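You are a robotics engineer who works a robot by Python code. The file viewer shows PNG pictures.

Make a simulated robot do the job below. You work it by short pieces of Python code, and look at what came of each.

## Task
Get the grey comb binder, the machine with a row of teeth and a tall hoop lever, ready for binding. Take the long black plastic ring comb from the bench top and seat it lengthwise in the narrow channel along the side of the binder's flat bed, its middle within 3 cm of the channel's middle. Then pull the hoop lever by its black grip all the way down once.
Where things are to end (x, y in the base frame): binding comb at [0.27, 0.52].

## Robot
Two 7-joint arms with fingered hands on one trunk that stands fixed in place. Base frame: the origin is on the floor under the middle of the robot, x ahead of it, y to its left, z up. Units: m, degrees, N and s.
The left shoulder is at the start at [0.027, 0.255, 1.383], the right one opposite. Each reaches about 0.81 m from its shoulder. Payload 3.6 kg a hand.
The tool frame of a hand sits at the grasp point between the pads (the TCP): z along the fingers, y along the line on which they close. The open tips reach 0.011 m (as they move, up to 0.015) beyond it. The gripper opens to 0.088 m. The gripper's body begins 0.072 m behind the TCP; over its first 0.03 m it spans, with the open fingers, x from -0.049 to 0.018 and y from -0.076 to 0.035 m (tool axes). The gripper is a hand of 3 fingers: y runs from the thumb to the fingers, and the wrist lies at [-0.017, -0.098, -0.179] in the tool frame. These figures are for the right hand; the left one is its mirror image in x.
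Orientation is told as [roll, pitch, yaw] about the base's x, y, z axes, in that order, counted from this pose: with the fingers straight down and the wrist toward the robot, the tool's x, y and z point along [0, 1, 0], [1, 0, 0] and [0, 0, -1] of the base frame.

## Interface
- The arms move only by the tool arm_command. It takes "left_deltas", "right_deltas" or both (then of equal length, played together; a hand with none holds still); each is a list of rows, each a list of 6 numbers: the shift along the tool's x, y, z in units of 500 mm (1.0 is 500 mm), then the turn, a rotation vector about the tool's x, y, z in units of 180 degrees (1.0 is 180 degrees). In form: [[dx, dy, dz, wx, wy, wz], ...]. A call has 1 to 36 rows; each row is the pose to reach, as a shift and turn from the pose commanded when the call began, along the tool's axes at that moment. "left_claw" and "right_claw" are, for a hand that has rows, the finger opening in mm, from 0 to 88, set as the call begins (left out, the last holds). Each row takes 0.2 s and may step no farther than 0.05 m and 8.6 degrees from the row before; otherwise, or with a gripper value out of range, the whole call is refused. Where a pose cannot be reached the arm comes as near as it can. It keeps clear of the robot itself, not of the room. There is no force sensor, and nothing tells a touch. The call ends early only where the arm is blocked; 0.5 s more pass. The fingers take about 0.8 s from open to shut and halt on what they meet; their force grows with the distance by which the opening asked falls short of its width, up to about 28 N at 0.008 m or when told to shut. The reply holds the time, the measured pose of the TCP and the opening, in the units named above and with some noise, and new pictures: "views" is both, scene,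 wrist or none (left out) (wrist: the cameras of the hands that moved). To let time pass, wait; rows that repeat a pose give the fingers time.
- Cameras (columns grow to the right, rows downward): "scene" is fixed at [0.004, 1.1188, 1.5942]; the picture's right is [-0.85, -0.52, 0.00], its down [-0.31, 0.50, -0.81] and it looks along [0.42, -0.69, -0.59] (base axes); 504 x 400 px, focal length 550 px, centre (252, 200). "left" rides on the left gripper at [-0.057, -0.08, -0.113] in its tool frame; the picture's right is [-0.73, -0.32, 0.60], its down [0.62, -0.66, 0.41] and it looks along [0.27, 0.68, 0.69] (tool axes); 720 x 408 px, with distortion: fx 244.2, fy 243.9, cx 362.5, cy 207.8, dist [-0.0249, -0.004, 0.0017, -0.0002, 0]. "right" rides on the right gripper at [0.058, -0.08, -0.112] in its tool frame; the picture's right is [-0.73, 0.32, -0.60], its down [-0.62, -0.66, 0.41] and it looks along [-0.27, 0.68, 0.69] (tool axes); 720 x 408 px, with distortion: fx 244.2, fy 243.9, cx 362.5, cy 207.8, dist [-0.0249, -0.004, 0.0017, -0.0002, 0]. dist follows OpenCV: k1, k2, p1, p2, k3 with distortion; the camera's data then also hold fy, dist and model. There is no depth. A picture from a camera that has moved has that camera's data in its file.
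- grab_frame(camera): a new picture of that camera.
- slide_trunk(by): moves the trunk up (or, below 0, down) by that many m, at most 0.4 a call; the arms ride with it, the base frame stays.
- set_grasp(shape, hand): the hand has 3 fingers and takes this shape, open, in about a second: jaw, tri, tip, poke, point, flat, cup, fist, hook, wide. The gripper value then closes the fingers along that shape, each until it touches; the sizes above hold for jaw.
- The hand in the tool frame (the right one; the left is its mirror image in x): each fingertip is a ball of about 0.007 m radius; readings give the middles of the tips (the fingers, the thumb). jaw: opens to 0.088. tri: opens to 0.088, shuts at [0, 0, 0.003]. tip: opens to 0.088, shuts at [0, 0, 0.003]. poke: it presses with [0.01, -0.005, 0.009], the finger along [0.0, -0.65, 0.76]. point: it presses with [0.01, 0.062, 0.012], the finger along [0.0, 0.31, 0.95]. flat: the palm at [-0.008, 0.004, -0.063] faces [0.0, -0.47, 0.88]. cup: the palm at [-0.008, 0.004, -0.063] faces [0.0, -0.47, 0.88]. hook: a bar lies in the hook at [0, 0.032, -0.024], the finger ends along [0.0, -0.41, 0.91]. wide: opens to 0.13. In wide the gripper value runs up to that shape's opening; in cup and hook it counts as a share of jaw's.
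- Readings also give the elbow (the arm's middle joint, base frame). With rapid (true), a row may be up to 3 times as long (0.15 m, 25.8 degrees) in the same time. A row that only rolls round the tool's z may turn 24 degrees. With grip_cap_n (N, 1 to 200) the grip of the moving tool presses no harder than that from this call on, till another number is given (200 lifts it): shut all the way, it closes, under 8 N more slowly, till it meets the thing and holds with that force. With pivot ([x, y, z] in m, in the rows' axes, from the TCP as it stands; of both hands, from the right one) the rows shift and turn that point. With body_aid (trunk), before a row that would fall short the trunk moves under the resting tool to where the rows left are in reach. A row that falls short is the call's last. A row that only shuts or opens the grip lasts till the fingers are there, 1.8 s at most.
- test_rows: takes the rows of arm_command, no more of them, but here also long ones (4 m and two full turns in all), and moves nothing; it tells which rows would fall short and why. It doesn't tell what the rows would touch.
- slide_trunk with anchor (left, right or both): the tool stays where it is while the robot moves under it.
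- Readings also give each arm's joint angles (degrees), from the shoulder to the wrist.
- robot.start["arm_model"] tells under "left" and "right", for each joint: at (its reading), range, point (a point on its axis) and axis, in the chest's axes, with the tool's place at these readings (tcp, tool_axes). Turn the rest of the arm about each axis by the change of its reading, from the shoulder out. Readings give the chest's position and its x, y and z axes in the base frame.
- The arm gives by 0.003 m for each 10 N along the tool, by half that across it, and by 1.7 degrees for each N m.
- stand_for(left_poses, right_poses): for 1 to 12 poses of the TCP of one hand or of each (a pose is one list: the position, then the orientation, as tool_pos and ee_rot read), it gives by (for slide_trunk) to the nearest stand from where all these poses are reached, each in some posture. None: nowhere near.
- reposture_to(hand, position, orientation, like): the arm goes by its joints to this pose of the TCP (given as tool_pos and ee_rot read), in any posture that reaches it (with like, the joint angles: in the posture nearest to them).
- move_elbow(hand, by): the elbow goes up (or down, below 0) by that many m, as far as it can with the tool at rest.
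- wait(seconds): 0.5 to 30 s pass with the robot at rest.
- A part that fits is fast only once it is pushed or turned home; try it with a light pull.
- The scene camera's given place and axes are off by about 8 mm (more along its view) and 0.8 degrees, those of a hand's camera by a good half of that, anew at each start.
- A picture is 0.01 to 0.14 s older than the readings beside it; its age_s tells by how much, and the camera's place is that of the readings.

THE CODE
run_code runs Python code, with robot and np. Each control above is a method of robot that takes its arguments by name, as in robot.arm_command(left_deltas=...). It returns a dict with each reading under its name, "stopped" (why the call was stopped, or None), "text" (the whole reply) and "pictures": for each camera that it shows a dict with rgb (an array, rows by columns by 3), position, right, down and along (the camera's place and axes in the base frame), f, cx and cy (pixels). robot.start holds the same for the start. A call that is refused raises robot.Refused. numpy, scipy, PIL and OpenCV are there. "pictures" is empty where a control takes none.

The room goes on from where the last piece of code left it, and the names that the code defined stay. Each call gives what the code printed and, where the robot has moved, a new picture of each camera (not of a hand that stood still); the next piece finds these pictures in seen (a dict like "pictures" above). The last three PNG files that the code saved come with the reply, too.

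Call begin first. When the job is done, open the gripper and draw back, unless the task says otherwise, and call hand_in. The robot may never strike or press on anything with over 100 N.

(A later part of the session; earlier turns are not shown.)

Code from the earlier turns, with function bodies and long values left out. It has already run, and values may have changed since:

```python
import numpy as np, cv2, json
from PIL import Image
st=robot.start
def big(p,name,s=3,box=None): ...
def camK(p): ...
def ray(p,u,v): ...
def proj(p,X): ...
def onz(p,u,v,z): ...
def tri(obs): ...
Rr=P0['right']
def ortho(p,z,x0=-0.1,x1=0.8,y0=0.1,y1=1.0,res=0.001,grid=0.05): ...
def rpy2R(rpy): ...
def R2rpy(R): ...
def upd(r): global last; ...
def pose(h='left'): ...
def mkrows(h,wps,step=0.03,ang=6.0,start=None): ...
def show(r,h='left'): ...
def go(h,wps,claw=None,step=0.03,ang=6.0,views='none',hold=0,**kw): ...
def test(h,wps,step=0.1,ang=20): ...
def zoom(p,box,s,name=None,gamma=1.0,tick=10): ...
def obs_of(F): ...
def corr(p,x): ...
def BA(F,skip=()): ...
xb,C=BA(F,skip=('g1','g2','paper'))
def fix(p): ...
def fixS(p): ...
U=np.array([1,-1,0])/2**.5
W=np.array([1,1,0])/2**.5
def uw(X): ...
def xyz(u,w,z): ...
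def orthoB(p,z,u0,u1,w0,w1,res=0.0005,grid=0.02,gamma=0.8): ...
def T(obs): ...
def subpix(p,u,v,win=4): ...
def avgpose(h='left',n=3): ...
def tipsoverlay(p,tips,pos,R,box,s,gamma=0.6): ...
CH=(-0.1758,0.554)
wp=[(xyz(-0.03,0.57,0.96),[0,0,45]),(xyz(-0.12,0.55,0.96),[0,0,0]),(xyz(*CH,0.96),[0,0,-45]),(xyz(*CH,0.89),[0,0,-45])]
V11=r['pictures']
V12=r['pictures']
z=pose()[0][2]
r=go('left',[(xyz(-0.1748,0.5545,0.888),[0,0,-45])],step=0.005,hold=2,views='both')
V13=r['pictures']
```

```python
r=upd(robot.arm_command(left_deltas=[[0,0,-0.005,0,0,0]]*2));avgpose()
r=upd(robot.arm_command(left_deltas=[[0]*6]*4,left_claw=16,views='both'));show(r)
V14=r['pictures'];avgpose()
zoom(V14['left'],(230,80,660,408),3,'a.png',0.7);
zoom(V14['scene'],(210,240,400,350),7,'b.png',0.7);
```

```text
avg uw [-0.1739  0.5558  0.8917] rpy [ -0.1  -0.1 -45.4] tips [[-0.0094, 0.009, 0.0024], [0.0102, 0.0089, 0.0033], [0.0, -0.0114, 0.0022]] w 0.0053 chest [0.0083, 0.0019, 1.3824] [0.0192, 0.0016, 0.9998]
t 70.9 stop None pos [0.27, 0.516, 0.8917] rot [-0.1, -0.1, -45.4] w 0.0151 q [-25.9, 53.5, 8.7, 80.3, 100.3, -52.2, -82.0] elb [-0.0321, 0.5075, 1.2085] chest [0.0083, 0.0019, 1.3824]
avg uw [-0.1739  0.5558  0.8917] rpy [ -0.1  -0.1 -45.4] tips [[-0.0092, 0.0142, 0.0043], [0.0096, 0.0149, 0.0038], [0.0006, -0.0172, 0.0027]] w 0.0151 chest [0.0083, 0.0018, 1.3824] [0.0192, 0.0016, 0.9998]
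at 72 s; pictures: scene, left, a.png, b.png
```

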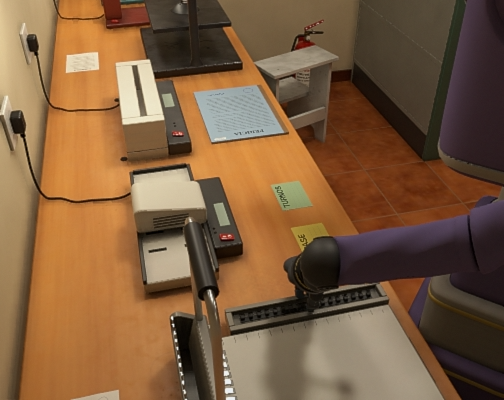

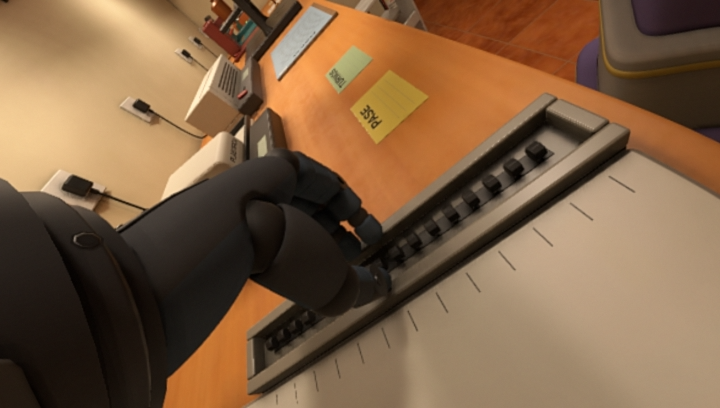

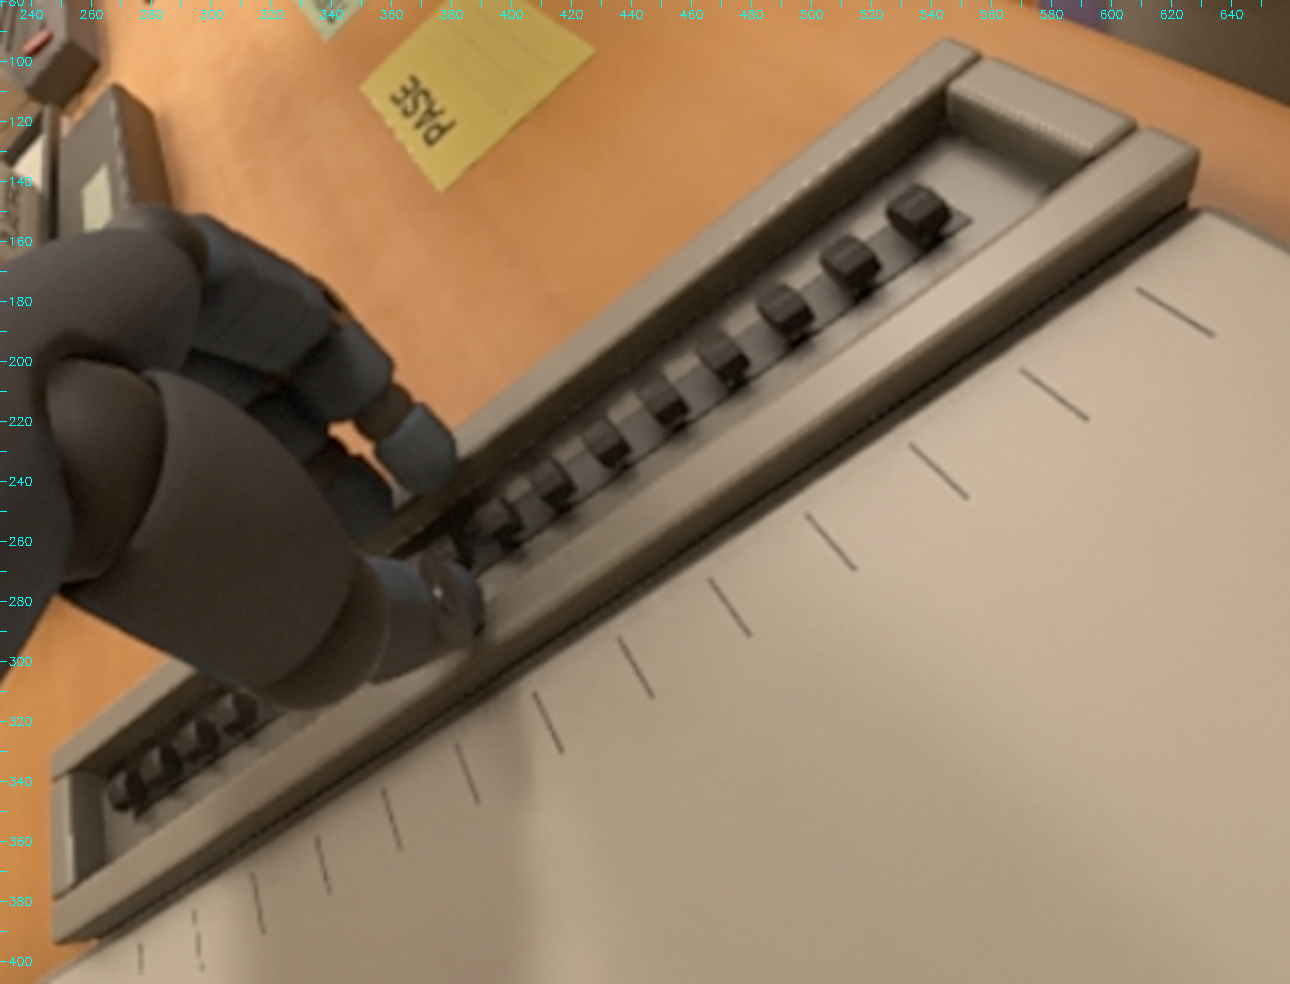

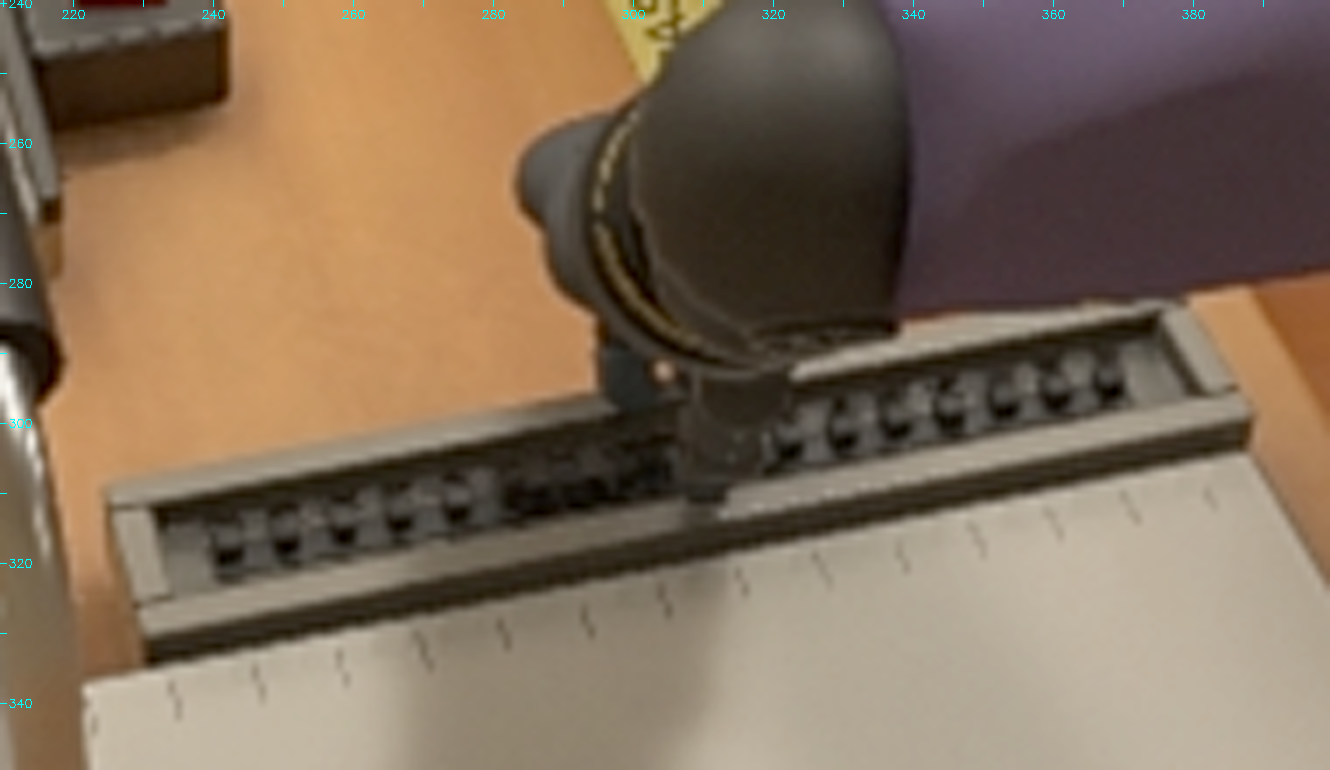

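```python
r=go('left',[(xyz(-0.174,0.555,0.92),[0,0,-45]),(xyz(-0.174,0.555,0.98),[0,0,-45])],step=0.015,hold=1,views='both')
V15=r['pictures']
Image.fromarray(orthoB(fix(V15['left']),0.862,-0.22,-0.13,0.40,0.71,res=0.0003,grid=0.01)).save('a.png')
wp=[(xyz(-0.10,0.55,1.02),[0,0,20]),(xyz(-0.12,0.62,1.04),[0,0,100])]
test('left',wp)
test('left',wp+[(xyz(-0.14,0.66,1.04),[0,0,120])])
```

```text
t 74.2 stop None pos [0.2681, 0.5152, 0.981] rot [-0.2, 0.0, -44.8] w 0.0151 q [-42.7, 59.7, 26.3, 95.8, 101.9, -54.1, -70.2] elb [-0.0542, 0.5301, 1.2591] chest [0.0083, 0.002, 1.3823]
every row is in reach
left fingertips at the last pose, as now bent (base frame): [[0.361, 0.54, 1.036], [0.341, 0.536, 1.036], [0.356, 0.506, 1.037]]
every row is in reach
left fingertips at the last pose, as now bent (base frame): [[0.369, 0.583, 1.036], [0.352, 0.573, 1.036], [0.376, 0.551, 1.037]]
at 74 s; pictures: scene, left, a.png
```

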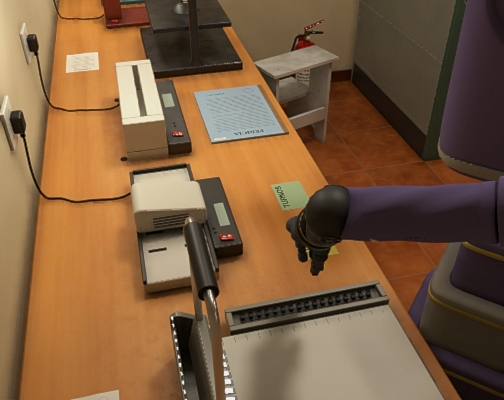

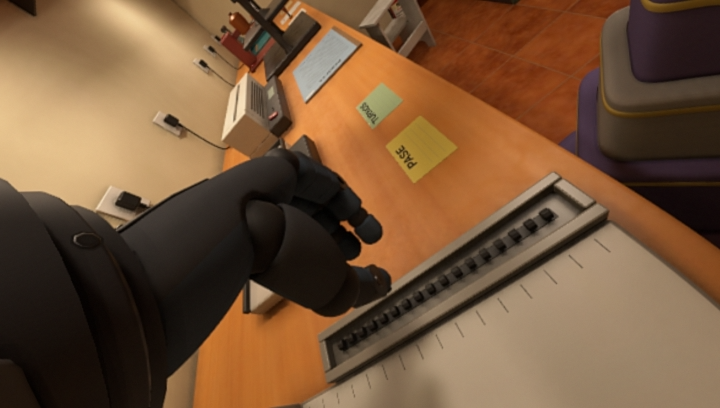

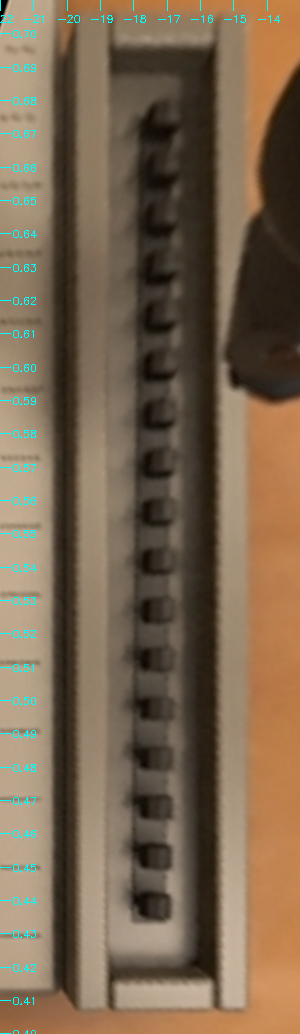

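```python
r=go('left',[(xyz(-0.10,0.55,1.02),[0,0,20]),(xyz(-0.11,0.60,1.02),[0,0,100])],step=0.03,ang=7,hold=1,views='both')
V16=r['pictures']
r=go('left',[(xyz(-0.12,0.68,1.0),[0,0,125])],step=0.02,ang=6,hold=1,views='both')
V17=r['pictures']
big(V16['left'],'a.png',2);big(V17['left'],'b.png',2)
```

```text
t 79.0 stop None pos [0.3475, 0.5004, 1.0194] rot [-0.1, 0.2, 100.0] w 0.0151 q [4.8, 22.0, 11.0, 109.7, -17.9, -114.7, 79.3] elb [0.0742, 0.3783, 1.1027] chest [0.0096, 0.0019, 1.383]
t 80.5 stop None pos [0.394, 0.5661, 1.0022] rot [-0.1, 0.0, 124.6] w 0.0151 q [24.3, 22.0, 14.4, 77.7, -24.6, -112.3, 93.2] elb [0.1661, 0.3782, 1.1302] chest [0.0095, 0.0019, 1.383]
at 80 s; pictures: scene, left, a.png, b.png
```

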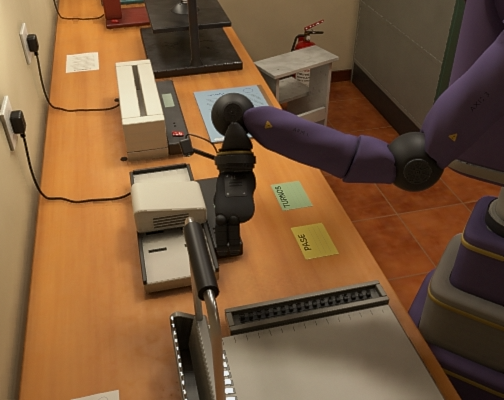

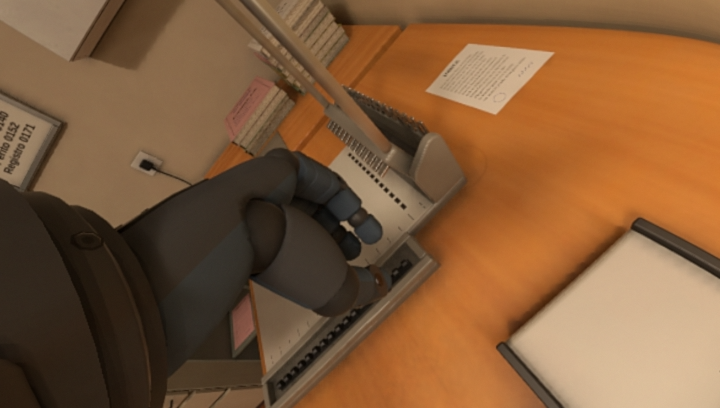

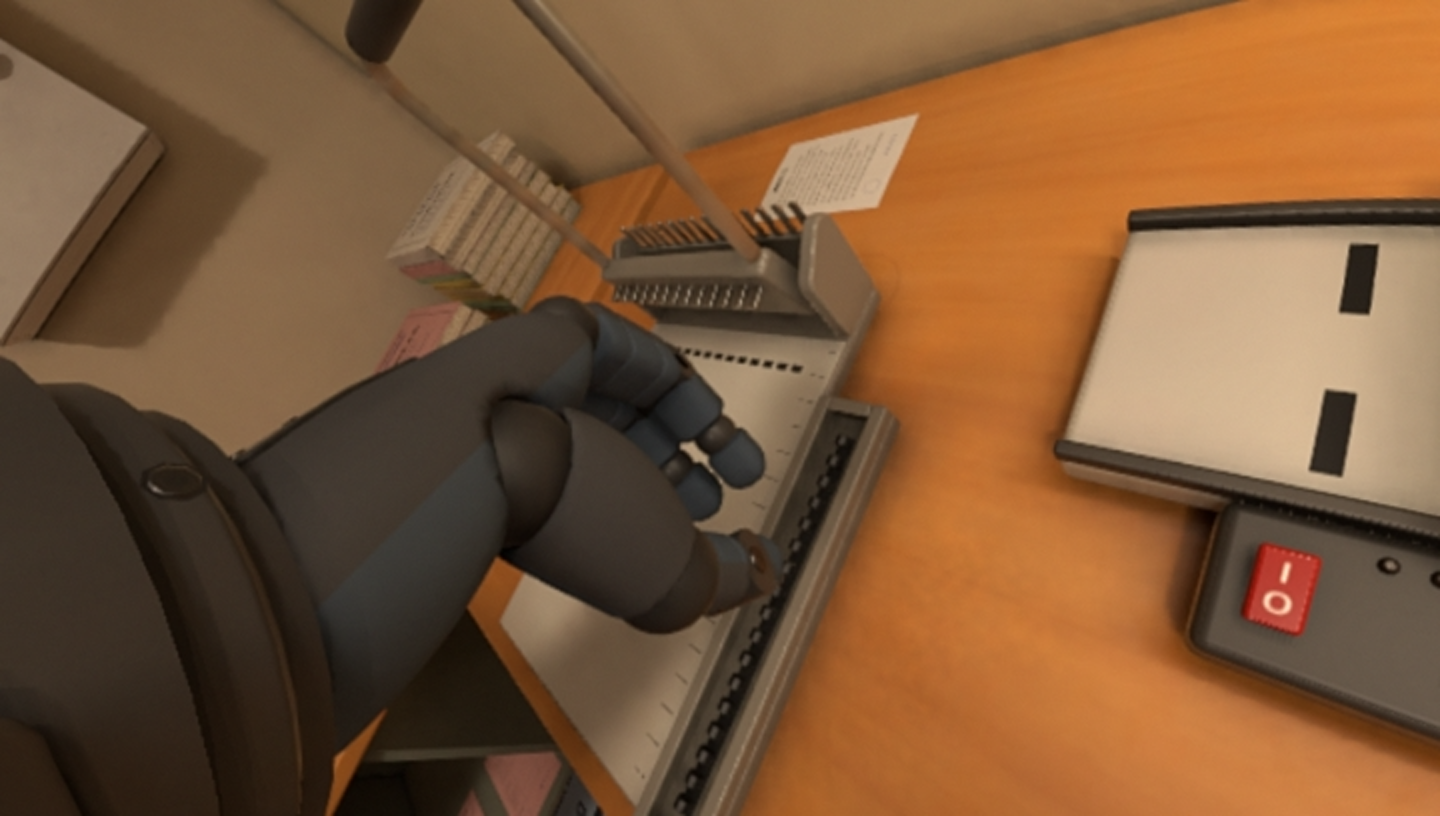

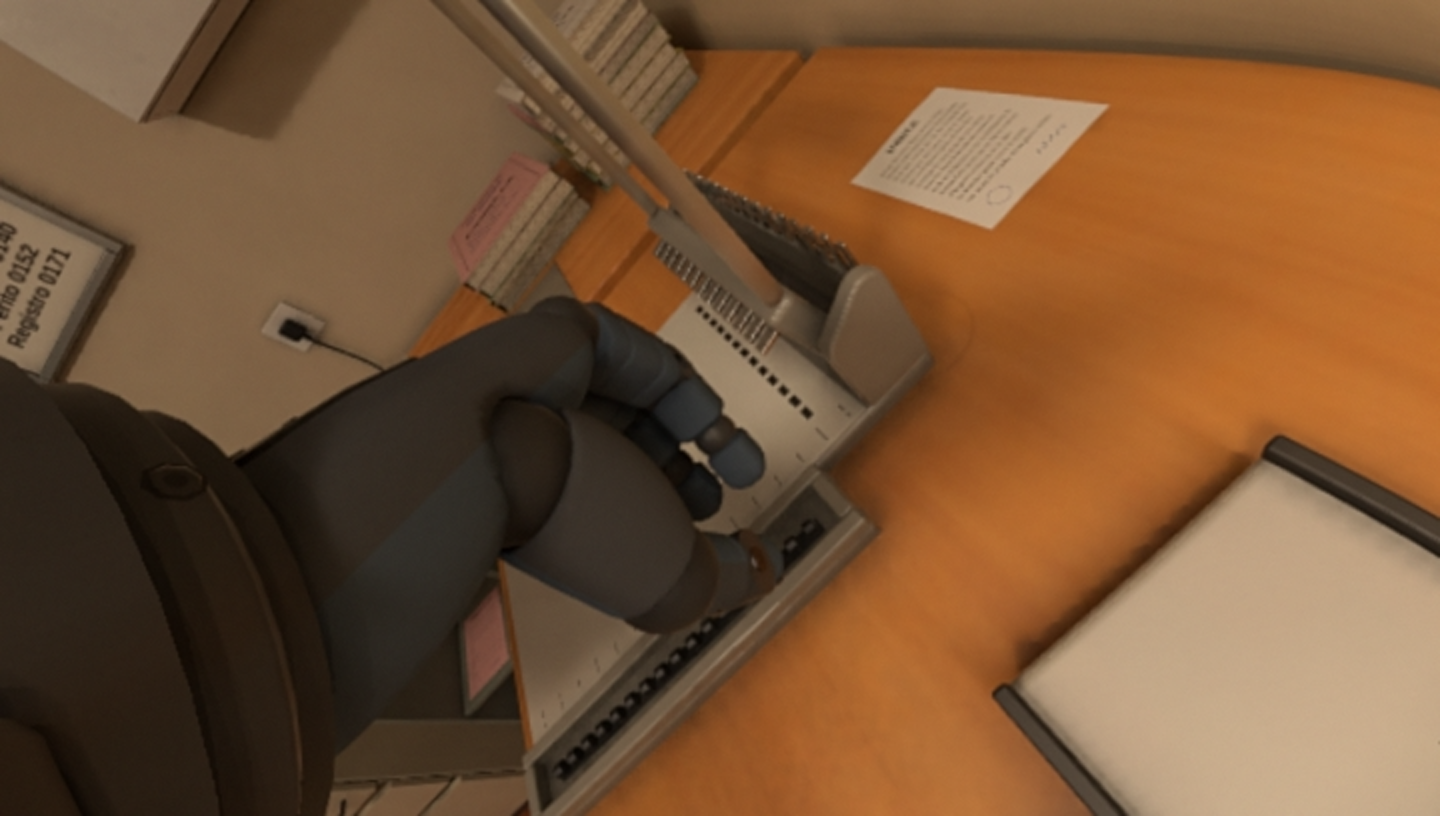

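```python
def sideB(p,u,w0,w1,z0,z1,res=0.0005,grid=0.02,gamma=0.7):
    ws=np.arange(w0,w1,res);zs=np.arange(z1,z0,-res)
    Zg,Wg=np.meshgrid(zs,ws,indexing='ij')
    Pw=(u*U+Wg[...,None]*W+Zg[...,None]*np.array([0,0,1.])).reshape(-1,3)
    K,d,R,c=camK(p)
    Xc=(Pw-c)@R
    x=Xc[:,0]/Xc[:,2];y=Xc[:,1]/Xc[:,2];r2=x*x+y*y
    k=1+d[0]*r2+d[1]*r2*r2
    xd=x*k+2*d[2]*x*y+d[3]*(r2+2*x*x);yd=y*k+d[2]*(r2+2*y*y)+2*d[3]*x*y
    uu=K[0,0]*xd+K[0,2];v=K[1,1]*yd+K[1,2]
    bad=(Xc[:,2]<=0.01)|(r2>4.5);uu[bad]=-10;v[bad]=-10
    im=cv2.remap(np.asarray(p['rgb']),uu.reshape(Zg.shape).astype(np.float32),v.reshape(Zg.shape).astype(np.float32),cv2.INTER_CUBIC)
    im=(255*(im/255.)**gamma).astype(np.uint8).copy()
    for g in np.arange(np.ceil(z0/grid)*grid,z1,grid):
        r=int(round((z1-g)/res));cv2.line(im,(0,r),(10,r),(0,255,255),1);cv2.putText(im,'%.2f'%g,(12,r+4),0,0.35,(0,255,255),1)
    for g in np.arange(np.ceil(w0/grid)*grid,w1,grid):
        cc=int(round((g-w0)/res));cv2.line(im,(cc,0),(cc,10),(0,255,255),1);cv2.putText(im,'%d'%round(g*100),(cc-10,22),0,0.35,(0,255,255),1)
    return im
C['V16']=fix(V16['left']);C['V17']=fix(V17['left'])
print('leg base near');T([('V2',450,134),('V16',376.5,128),('V17',387,149.5),('V4',291,337)])
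print('leg base far');T([('V2',366.5,135),('V16',303,132),('V17',328.5,106)])
print('hole 1');T([('V2',459.5,182),('V16',397.5,184),('V17',403.5,206)])
print('hole 13');T([('V2',385,172.5),('V17',349.5,154.5)])
print('plate front bottom');T([('V2',483,168.5),('V16',422,168.5),('V17',434,201)])
print('plate back bottom');T([('V2',495,148),('V16',438.5,147),('V17',465,179)])
print('plate top');T([('V2',480,117),('V16',409,106),('V17',432,133)])
print('block top front corner');T([('V2',454,142),('V16',380.5,136),('V17',388,157)])
print('tooth 1 tip');T([('V2',450,156),('V16',377.5,154),('V17',381.5,175)])
Image.fromarray(np.hstack([sideB(C[v],-0.205,0.68,0.84,0.83,1.0,res=0.0003,grid=0.01) for v in ['V2','V16','V17']])).save('a.png')
Image.fromarray(np.hstack([sideB(C[v],-0.232,0.68,0.84,0.83,1.2,res=0.0004,grid=0.01) for v in ['V2','V3','V16','V17']])).save('b.png')
zoom(V17['left'],(320,70,490,240),7,'c.png',0.7);
```

```text
leg base near
[0.3656 0.6938 0.9525] uw [-0.2321  0.7492  0.9525] [0.0021 0.0011 0.0009 0.0005]
leg base far
[0.2352 0.8272 0.9501] uw [-0.4186  0.7512  0.9501] [0.0016 0.0003 0.0013]
hole 1
[0.3392 0.6734 0.8641] uw [-0.2363  0.716   0.8641] [0.0009 0.0005 0.0004]
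hole 13
[0.216  0.7958 0.8648] uw [-0.41    0.7155  0.8648] [0.0004 0.0004]
plate front bottom
[0.3814 0.6732 0.8648] uw [-0.2063  0.7458  0.8648] [0.001  0.0009 0.0002]
plate back bottom
[0.4156 0.7024 0.8557] uw [-0.2028  0.7906  0.8557] [0.003  0.0025 0.0007]
plate top
[0.4119 0.7009 0.9447] uw [-0.2043  0.7869  0.9447] [0.0006 0.0014 0.0017]
block top front corner
[0.3638 0.6877 0.9437] uw [-0.229   0.7435  0.9437] [0.0009 0.0014 0.0021]
tooth 1 tip
[0.3481 0.6778 0.9308] uw [-0.2331  0.7255  0.9308] [0.0004 0.0013 0.0012]
at 80 s; pictures: a.png, b.png, c.png
```

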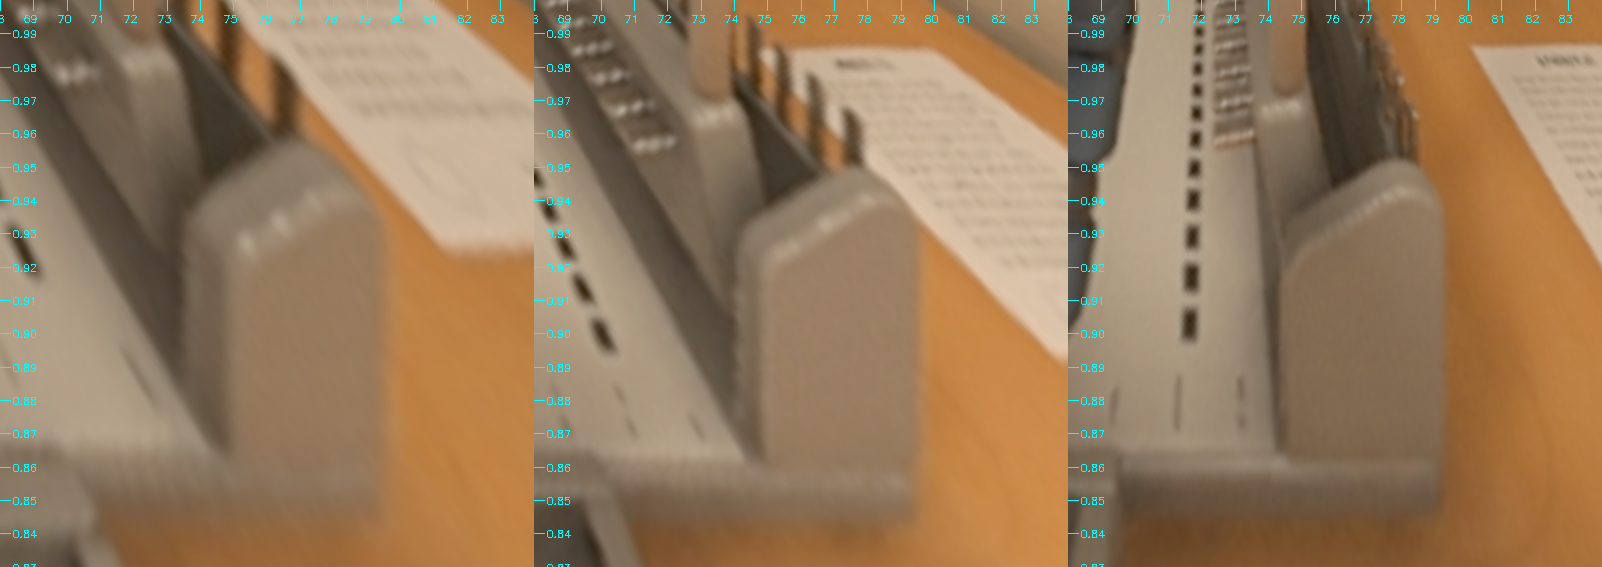

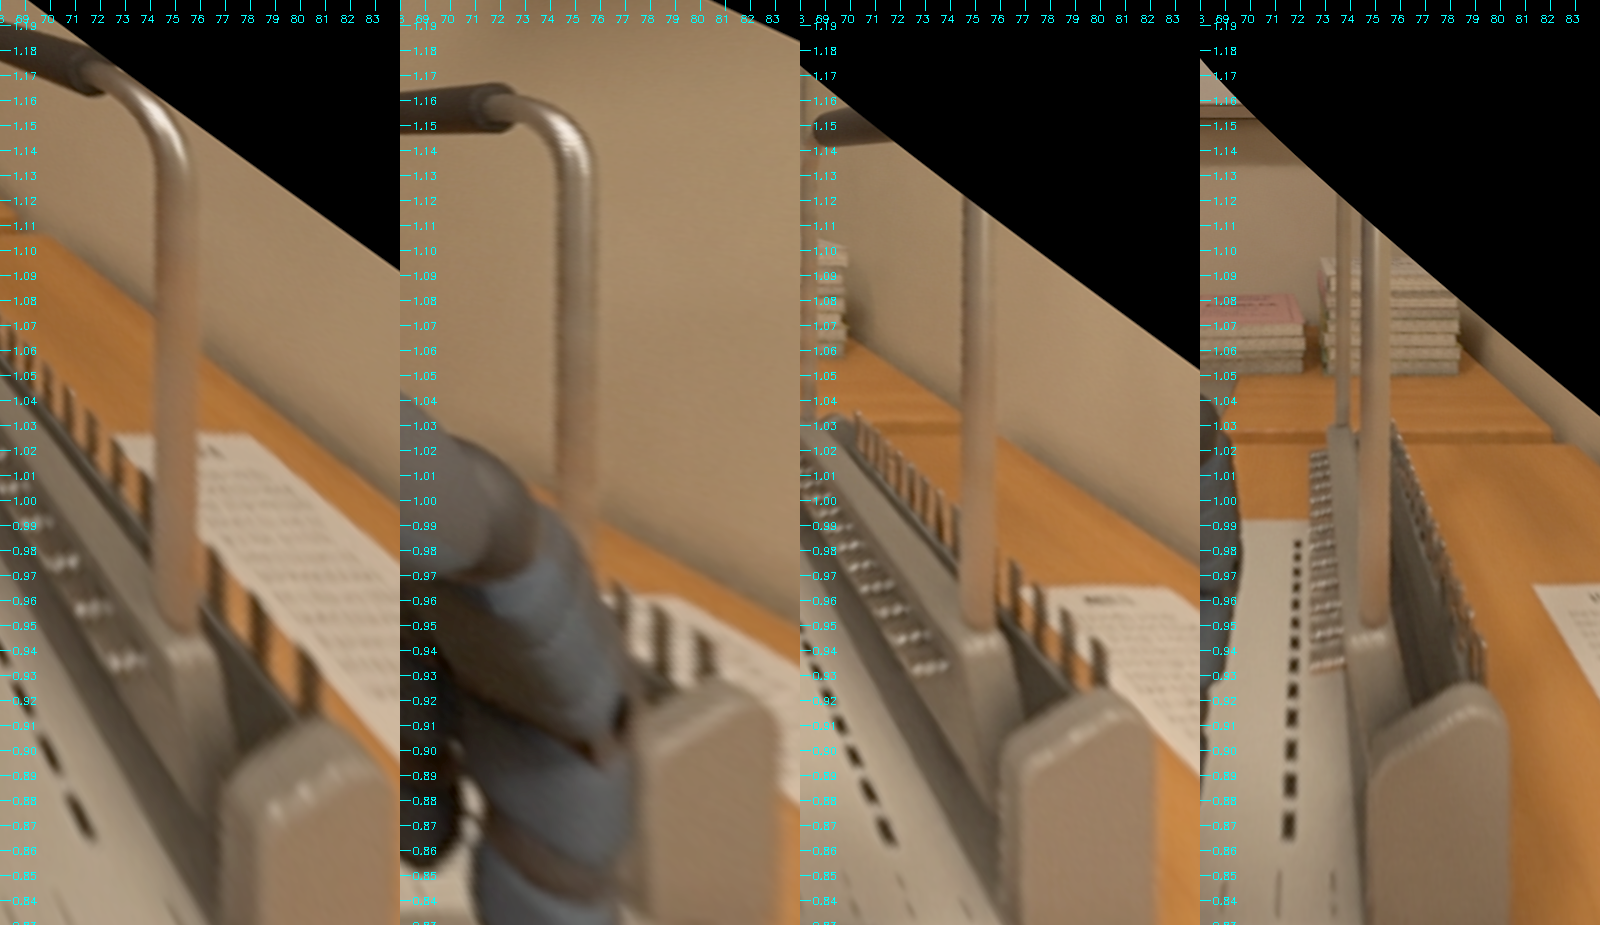

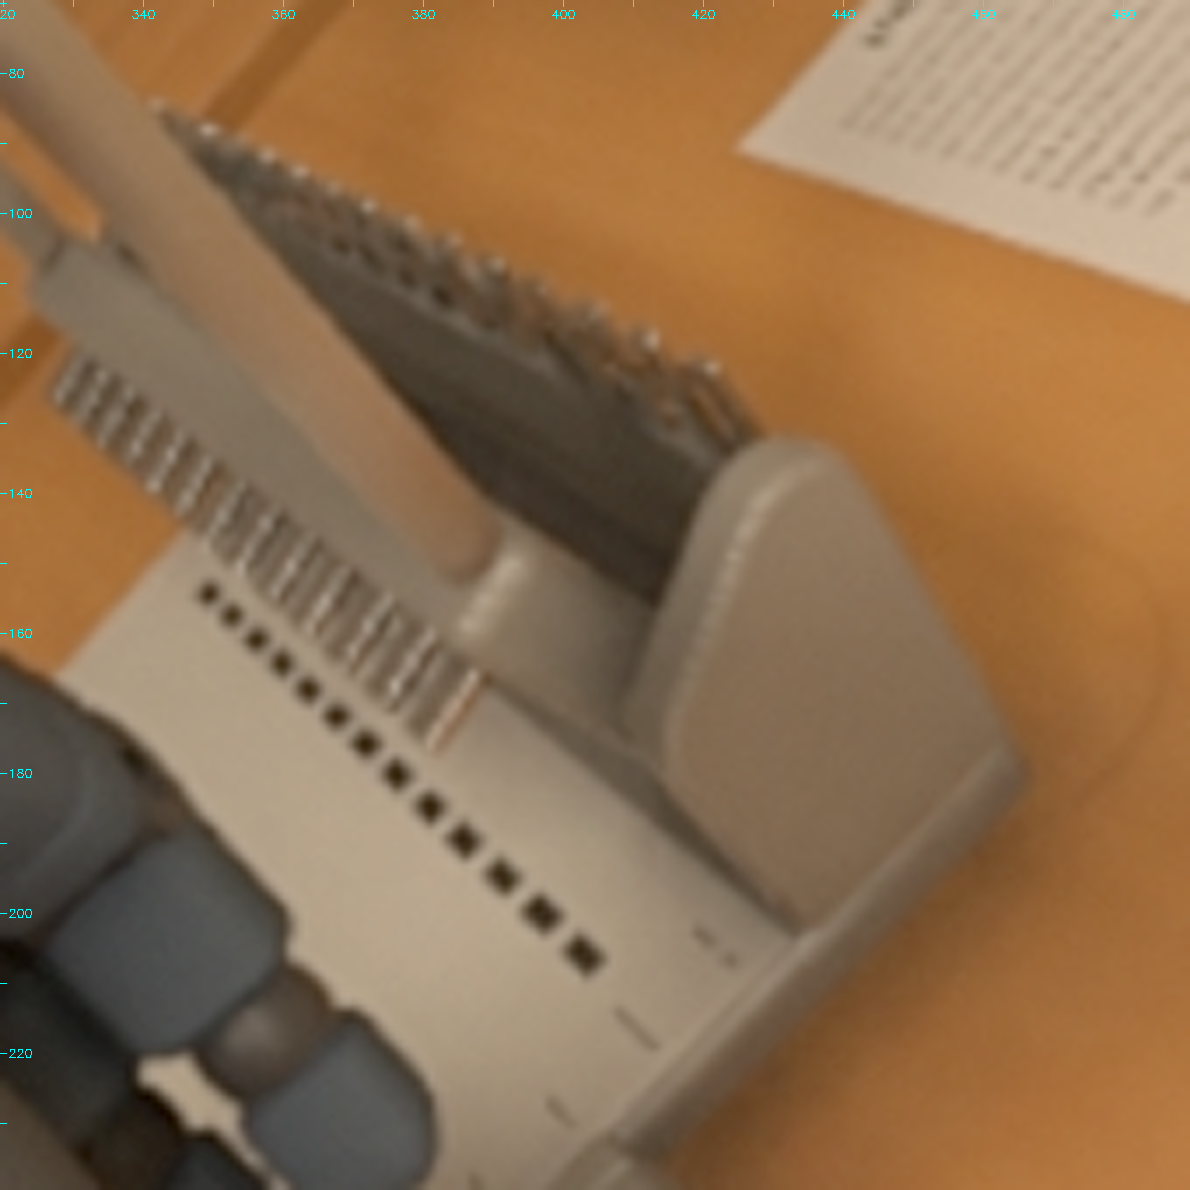

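```python
print('side bench edge',uw(onz(C['V2'],268,295,0.86)),uw(onz(C['V2'],197,405,0.86)),uw(onz(C['V2'],374,88,0.86)))
r=go('left',[(xyz(-0.10,0.60,1.05),[0,0,90]),(xyz(-0.15,0.60,1.08),[0,-15,45])],step=0.03,ang=7,hold=1)
r=upd(robot.set_grasp(shape='hook',hand='left'));print(r['left_width'],r['left_fingertips'])
out=[]
for c in (88,60,40):
    r=upd(robot.arm_command(left_deltas=[[0]*6]*3,left_claw=c,views='both'));print(c,r['left_width'],r['left_fingertips'])
    out.append(r['pictures'])
Image.fromarray(np.hstack([zoom(o['scene'],(210,120,370,260),4,None,0.6) for o in out])).save('a.png')
Image.fromarray(np.vstack([o['left']['rgb'] for o in out])).save('b.png')
HK=out;pHK=pose()
```

```text
side bench edge [-0.6039  0.3341  0.86  ] [-0.6641 -0.0012  0.86  ] [-0.616   0.9954  0.86  ]
t 83.5 stop None pos [0.3205, 0.5299, 1.0776] rot [0.1, -15.3, 45.3] w 0.0151 q [-28.8, 35.0, 28.3, 131.1, 5.7, -73.4, 49.7] elb [-0.0757, 0.4457, 1.1561] chest [0.0093, 0.0018, 1.3822]
0.0398 [[-0.0101, 0.0415, 0.0], [0.0099, 0.0421, -0.0002], [-0.0425, 0.042, -0.0368]]
88 0.0398 [[-0.01, 0.0379, -0.0007], [0.0099, 0.0381, -0.0006], [-0.042, 0.0402, -0.0358]]
60 0.0268 [[-0.0095, 0.0186, -0.0058], [0.0097, 0.019, -0.0059], [-0.0414, 0.0407, -0.0352]]
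40 0.0182 [[-0.0098, 0.0086, -0.0123], [0.0095, 0.0079, -0.0122], [-0.0401, 0.0412, -0.0346]]
at 88 s; pictures: scene, left, a.png, b.png
```

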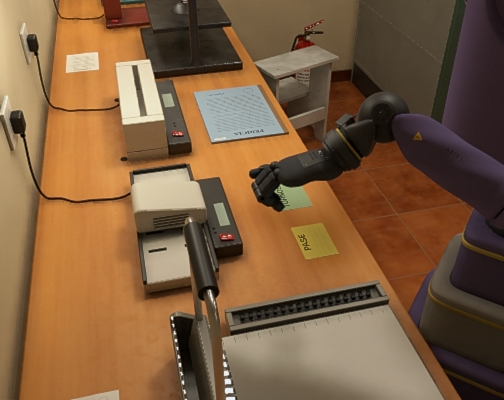

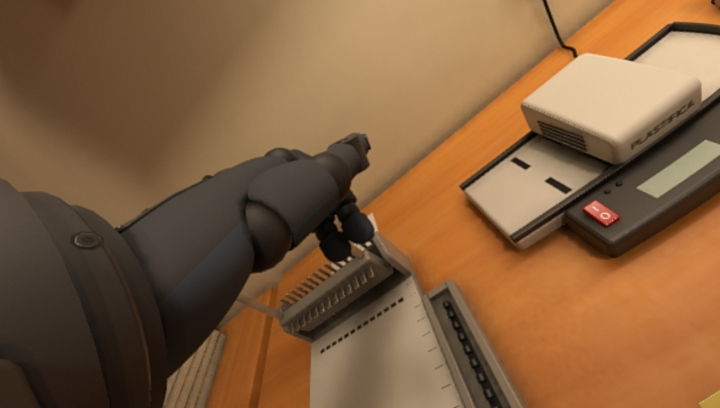

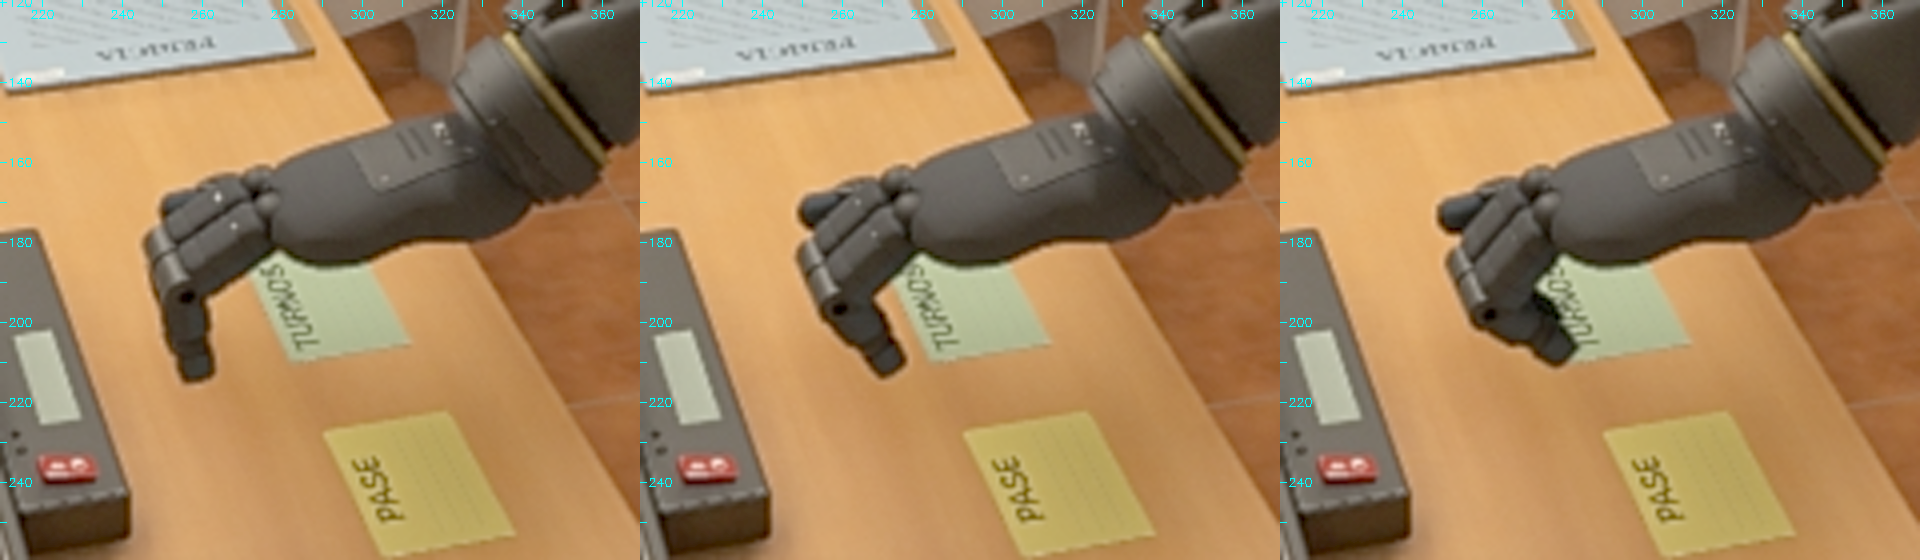

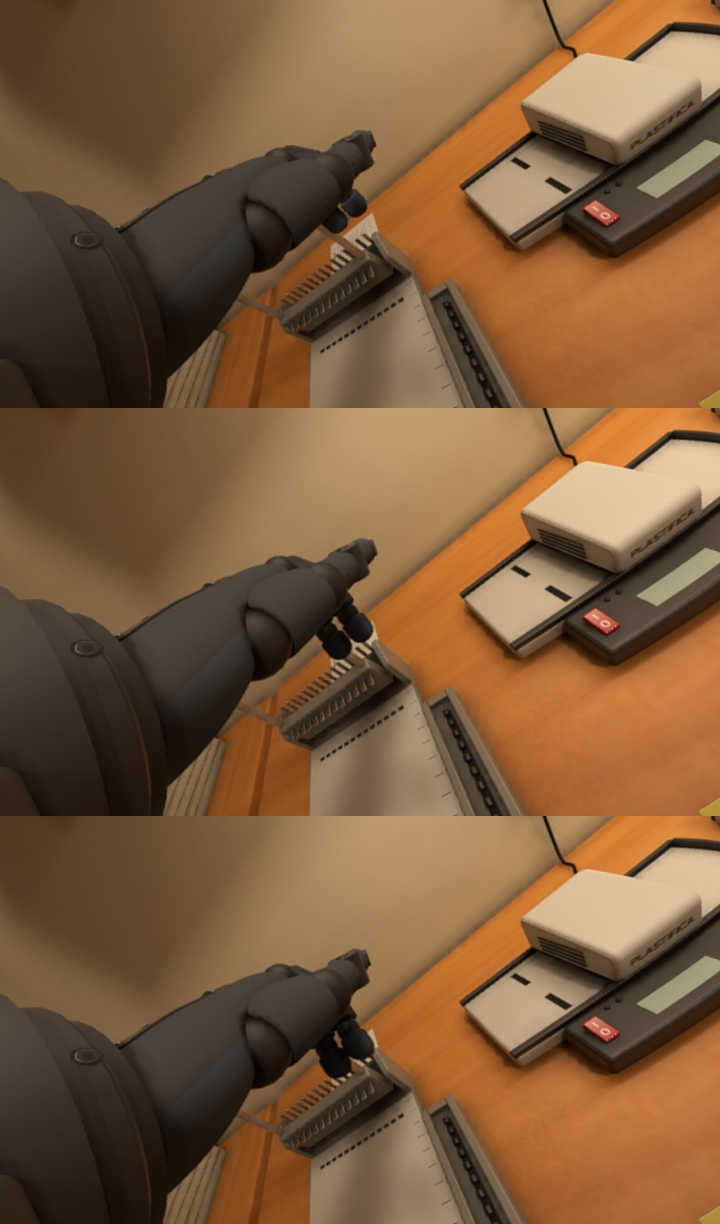

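```python
r=upd(robot.arm_command(left_deltas=[[0]*6]*3,left_claw=88));print(r['left_fingertips'])
PIV=np.array([0.753,0.896]);G0=np.array([0.751,1.159]);UG=-0.333
bt=np.array([0,0.028,-0.0207])
def barpos(phi):
    a=np.radians(phi);d=G0-PIV
    return PIV+np.array([d[0]*np.cos(a)-d[1]*np.sin(a),d[0]*np.sin(a)+d[1]*np.cos(a)])
def tilt(phi): return 15+25*np.clip(phi/90,0,1)
def hookpose(phi,dw=0,dz=0,T=None):
    R=rpy2R([0,-(tilt(phi) if T is None else T),45]);b=barpos(phi)
    return xyz(UG,b[0]+dw,b[1]+dz)-R@bt,R
app=[hookpose(0,-0.12,0.065),hookpose(0,0.012,0.065),hookpose(0,0.012,0.002)]
test('left',app+[hookpose(p) for p in range(0,101,10)])
for pos,rot in [(xyz(0.08,0.52,1.02),[0,-15,120]),(xyz(0.10,0.50,1.02),[0,-15,100]),(xyz(0.12,0.48,1.05),[0,-15,90])]:
    print(pos);test('right',[(pos,rot)])
```

```text
[[-0.0104, 0.0379, -0.0019], [0.0095, 0.038, -0.0016], [-0.0419, 0.0411, -0.0354]]
every row is in reach
left fingertips at the last pose, as now bent (base frame): [[0.133, 0.593, 0.842], [0.119, 0.607, 0.842], [0.143, 0.557, 0.869]]
[0.4243 0.3111 1.02  ]
right hand would fall short: row 5, 6, 7 (row 5: joint 7 at its end (1 is at the shoulder); short by 0.033 m and 12.0 degrees; no clear posture reaches the last pose from here; with body_aid the robot looks for a place from which the rows are in reach)
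right fingertips at the last pose, as now bent (base frame): [[0.39, 0.35, 1.032], [0.407, 0.36, 1.032], [0.448, 0.269, 1.008]]
[0.4243 0.2828 1.02  ]
right hand would fall short: row 5, 6 (row 5: joint 2, 5 at its end (1 is at the shoulder); short by 0.019 m and 6.0 degrees; the last pose is in reach with the trunk moved by -0.25 m; with body_aid the robot looks for a place from which the rows are in reach)
right fingertips at the last pose, as now bent (base frame): [[0.405, 0.331, 1.032], [0.425, 0.334, 1.032], [0.432, 0.235, 1.007]]
[0.4243 0.2546 1.05  ]
right hand would fall short: row 5 (row 5: joint 2, 5 at its end (1 is at the shoulder); short by 0.021 m and 6.0 degrees; another posture of the arm reaches the last pose; with body_aid the robot looks for a place from which the rows are in reach)
right fingertips at the last pose, as now bent (base frame): [[0.414, 0.305, 1.062], [0.434, 0.305, 1.062], [0.424, 0.206, 1.037]]
at 90 s; pictures: scene, left
```

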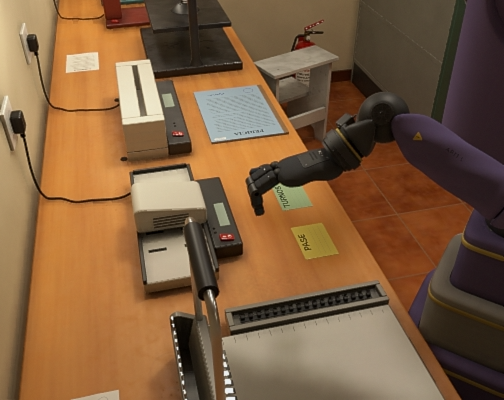

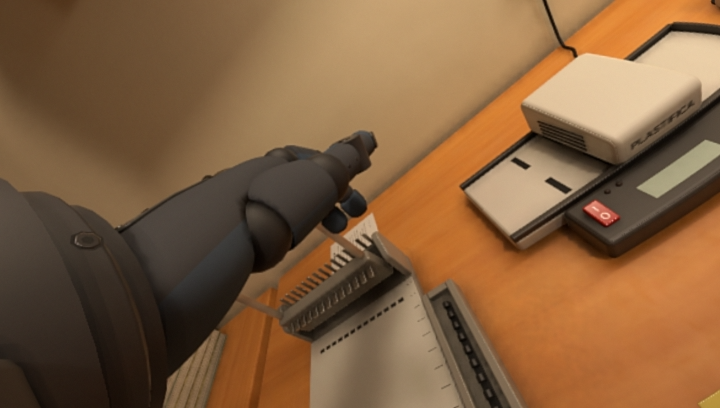

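```python
def simcam(pos,rot):
    R=rpy2R(rot);q={k:v for k,v in Rr.items() if k!='rgb'}
    Rs=rpy2R(st['right_ee_rot']);ps=np.array(st['right_tool_pos'])
    q['position']=pos+R@Rs.T@(np.array(Rr['position'])-ps)
    for k in ('right','down','along'): q[k]=R@Rs.T@np.array(Rr[k])
    return q
pts=[xyz(-0.324,*barpos(p)) for p in (0,45,90)]+[xyz(-0.23,0.75,0.9)]
for pos,rot in [([0.42,0.22,1.05],[0,-15,60]),([0.42,0.22,1.05],[0,-25,70]),([0.42,0.24,1.02],[0,-30,75]),([0.42,0.24,1.02],[20,-30,75])]:
    q=simcam(np.array(pos),rot);print(pos,rot,uw(q['position']),proj(q,pts).round().tolist());test('right',[(pos,rot)])
```

```text
[0.42, 0.22, 1.05] [0, -15, 60] [0.1136 0.3348 1.1389] [[268.0, -115.0], [127.0, -133.0], [14.0, 3.0], [234.0, 71.0]]
every row is in reach
right fingertips at the last pose, as now bent (base frame): [[0.436, 0.269, 1.062], [0.453, 0.259, 1.062], [0.395, 0.178, 1.037]]
[0.42, 0.22, 1.05] [0, -25, 70] [0.1403 0.3192 1.1191] [[296.0, -14.0], [181.0, -51.0], [65.0, 45.0], [252.0, 123.0]]
every row is in reach
right fingertips at the last pose, as now bent (base frame): [[0.426, 0.268, 1.071], [0.445, 0.261, 1.071], [0.404, 0.177, 1.029]]
[0.42, 0.24, 1.02] [0, -30, 75] [0.1405 0.3289 1.0783] [[313.0, 13.0], [209.0, -30.0], [87.0, 53.0], [264.0, 140.0]]
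every row is in reach
right fingertips at the last pose, as now bent (base frame): [[0.422, 0.287, 1.045], [0.441, 0.282, 1.045], [0.408, 0.198, 0.995]]
[0.42, 0.24, 1.02] [20, -30, 75] [0.1803 0.3445 1.0894] [[316.0, 64.0], [225.0, 61.0], [153.0, 151.0], [300.0, 183.0]]
every row is in reach
right fingertips at the last pose, as now bent (base frame): [[0.421, 0.285, 1.048], [0.44, 0.284, 1.042], [0.408, 0.198, 0.995]]
at 90 s; pictures: scene
```

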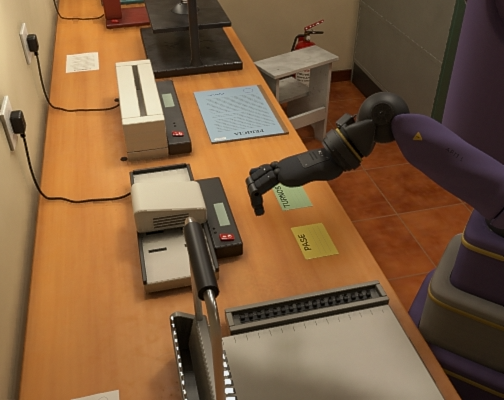

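```python
r=go('left',[app[0]],step=0.025,hold=1)
r=go('right',[([0.42,0.24,1.04],[20,-30,75])],step=0.03,ang=6,hold=1,views='both')
V18=r['pictures'];print(V18.keys())
big(V18['right'],'a.png',2)
```

```text
t 91.8 stop None pos [0.1951, 0.666, 1.2013] rot [0.1, -15.0, 44.8] w 0.0398 q [-47.3, 35.0, 77.1, 125.5, 48.5, -70.4, 21.7] elb [-0.1503, 0.4566, 1.2182] chest [0.008, 0.0015, 1.3839]
t 96.1 stop None pos [0.4195, 0.2423, 1.0419] rot [19.8, -30.0, 75.1] w 0.0876 q [77.2, -19.5, -135.3, 41.6, -136.5, -33.0, -107.6] elb [0.3015, -0.1302, 1.2931] chest [0.0082, 0.0016, 1.3838]
dict_keys(['scene', 'right'])
at 96 s; pictures: scene, right, left, a.png
```

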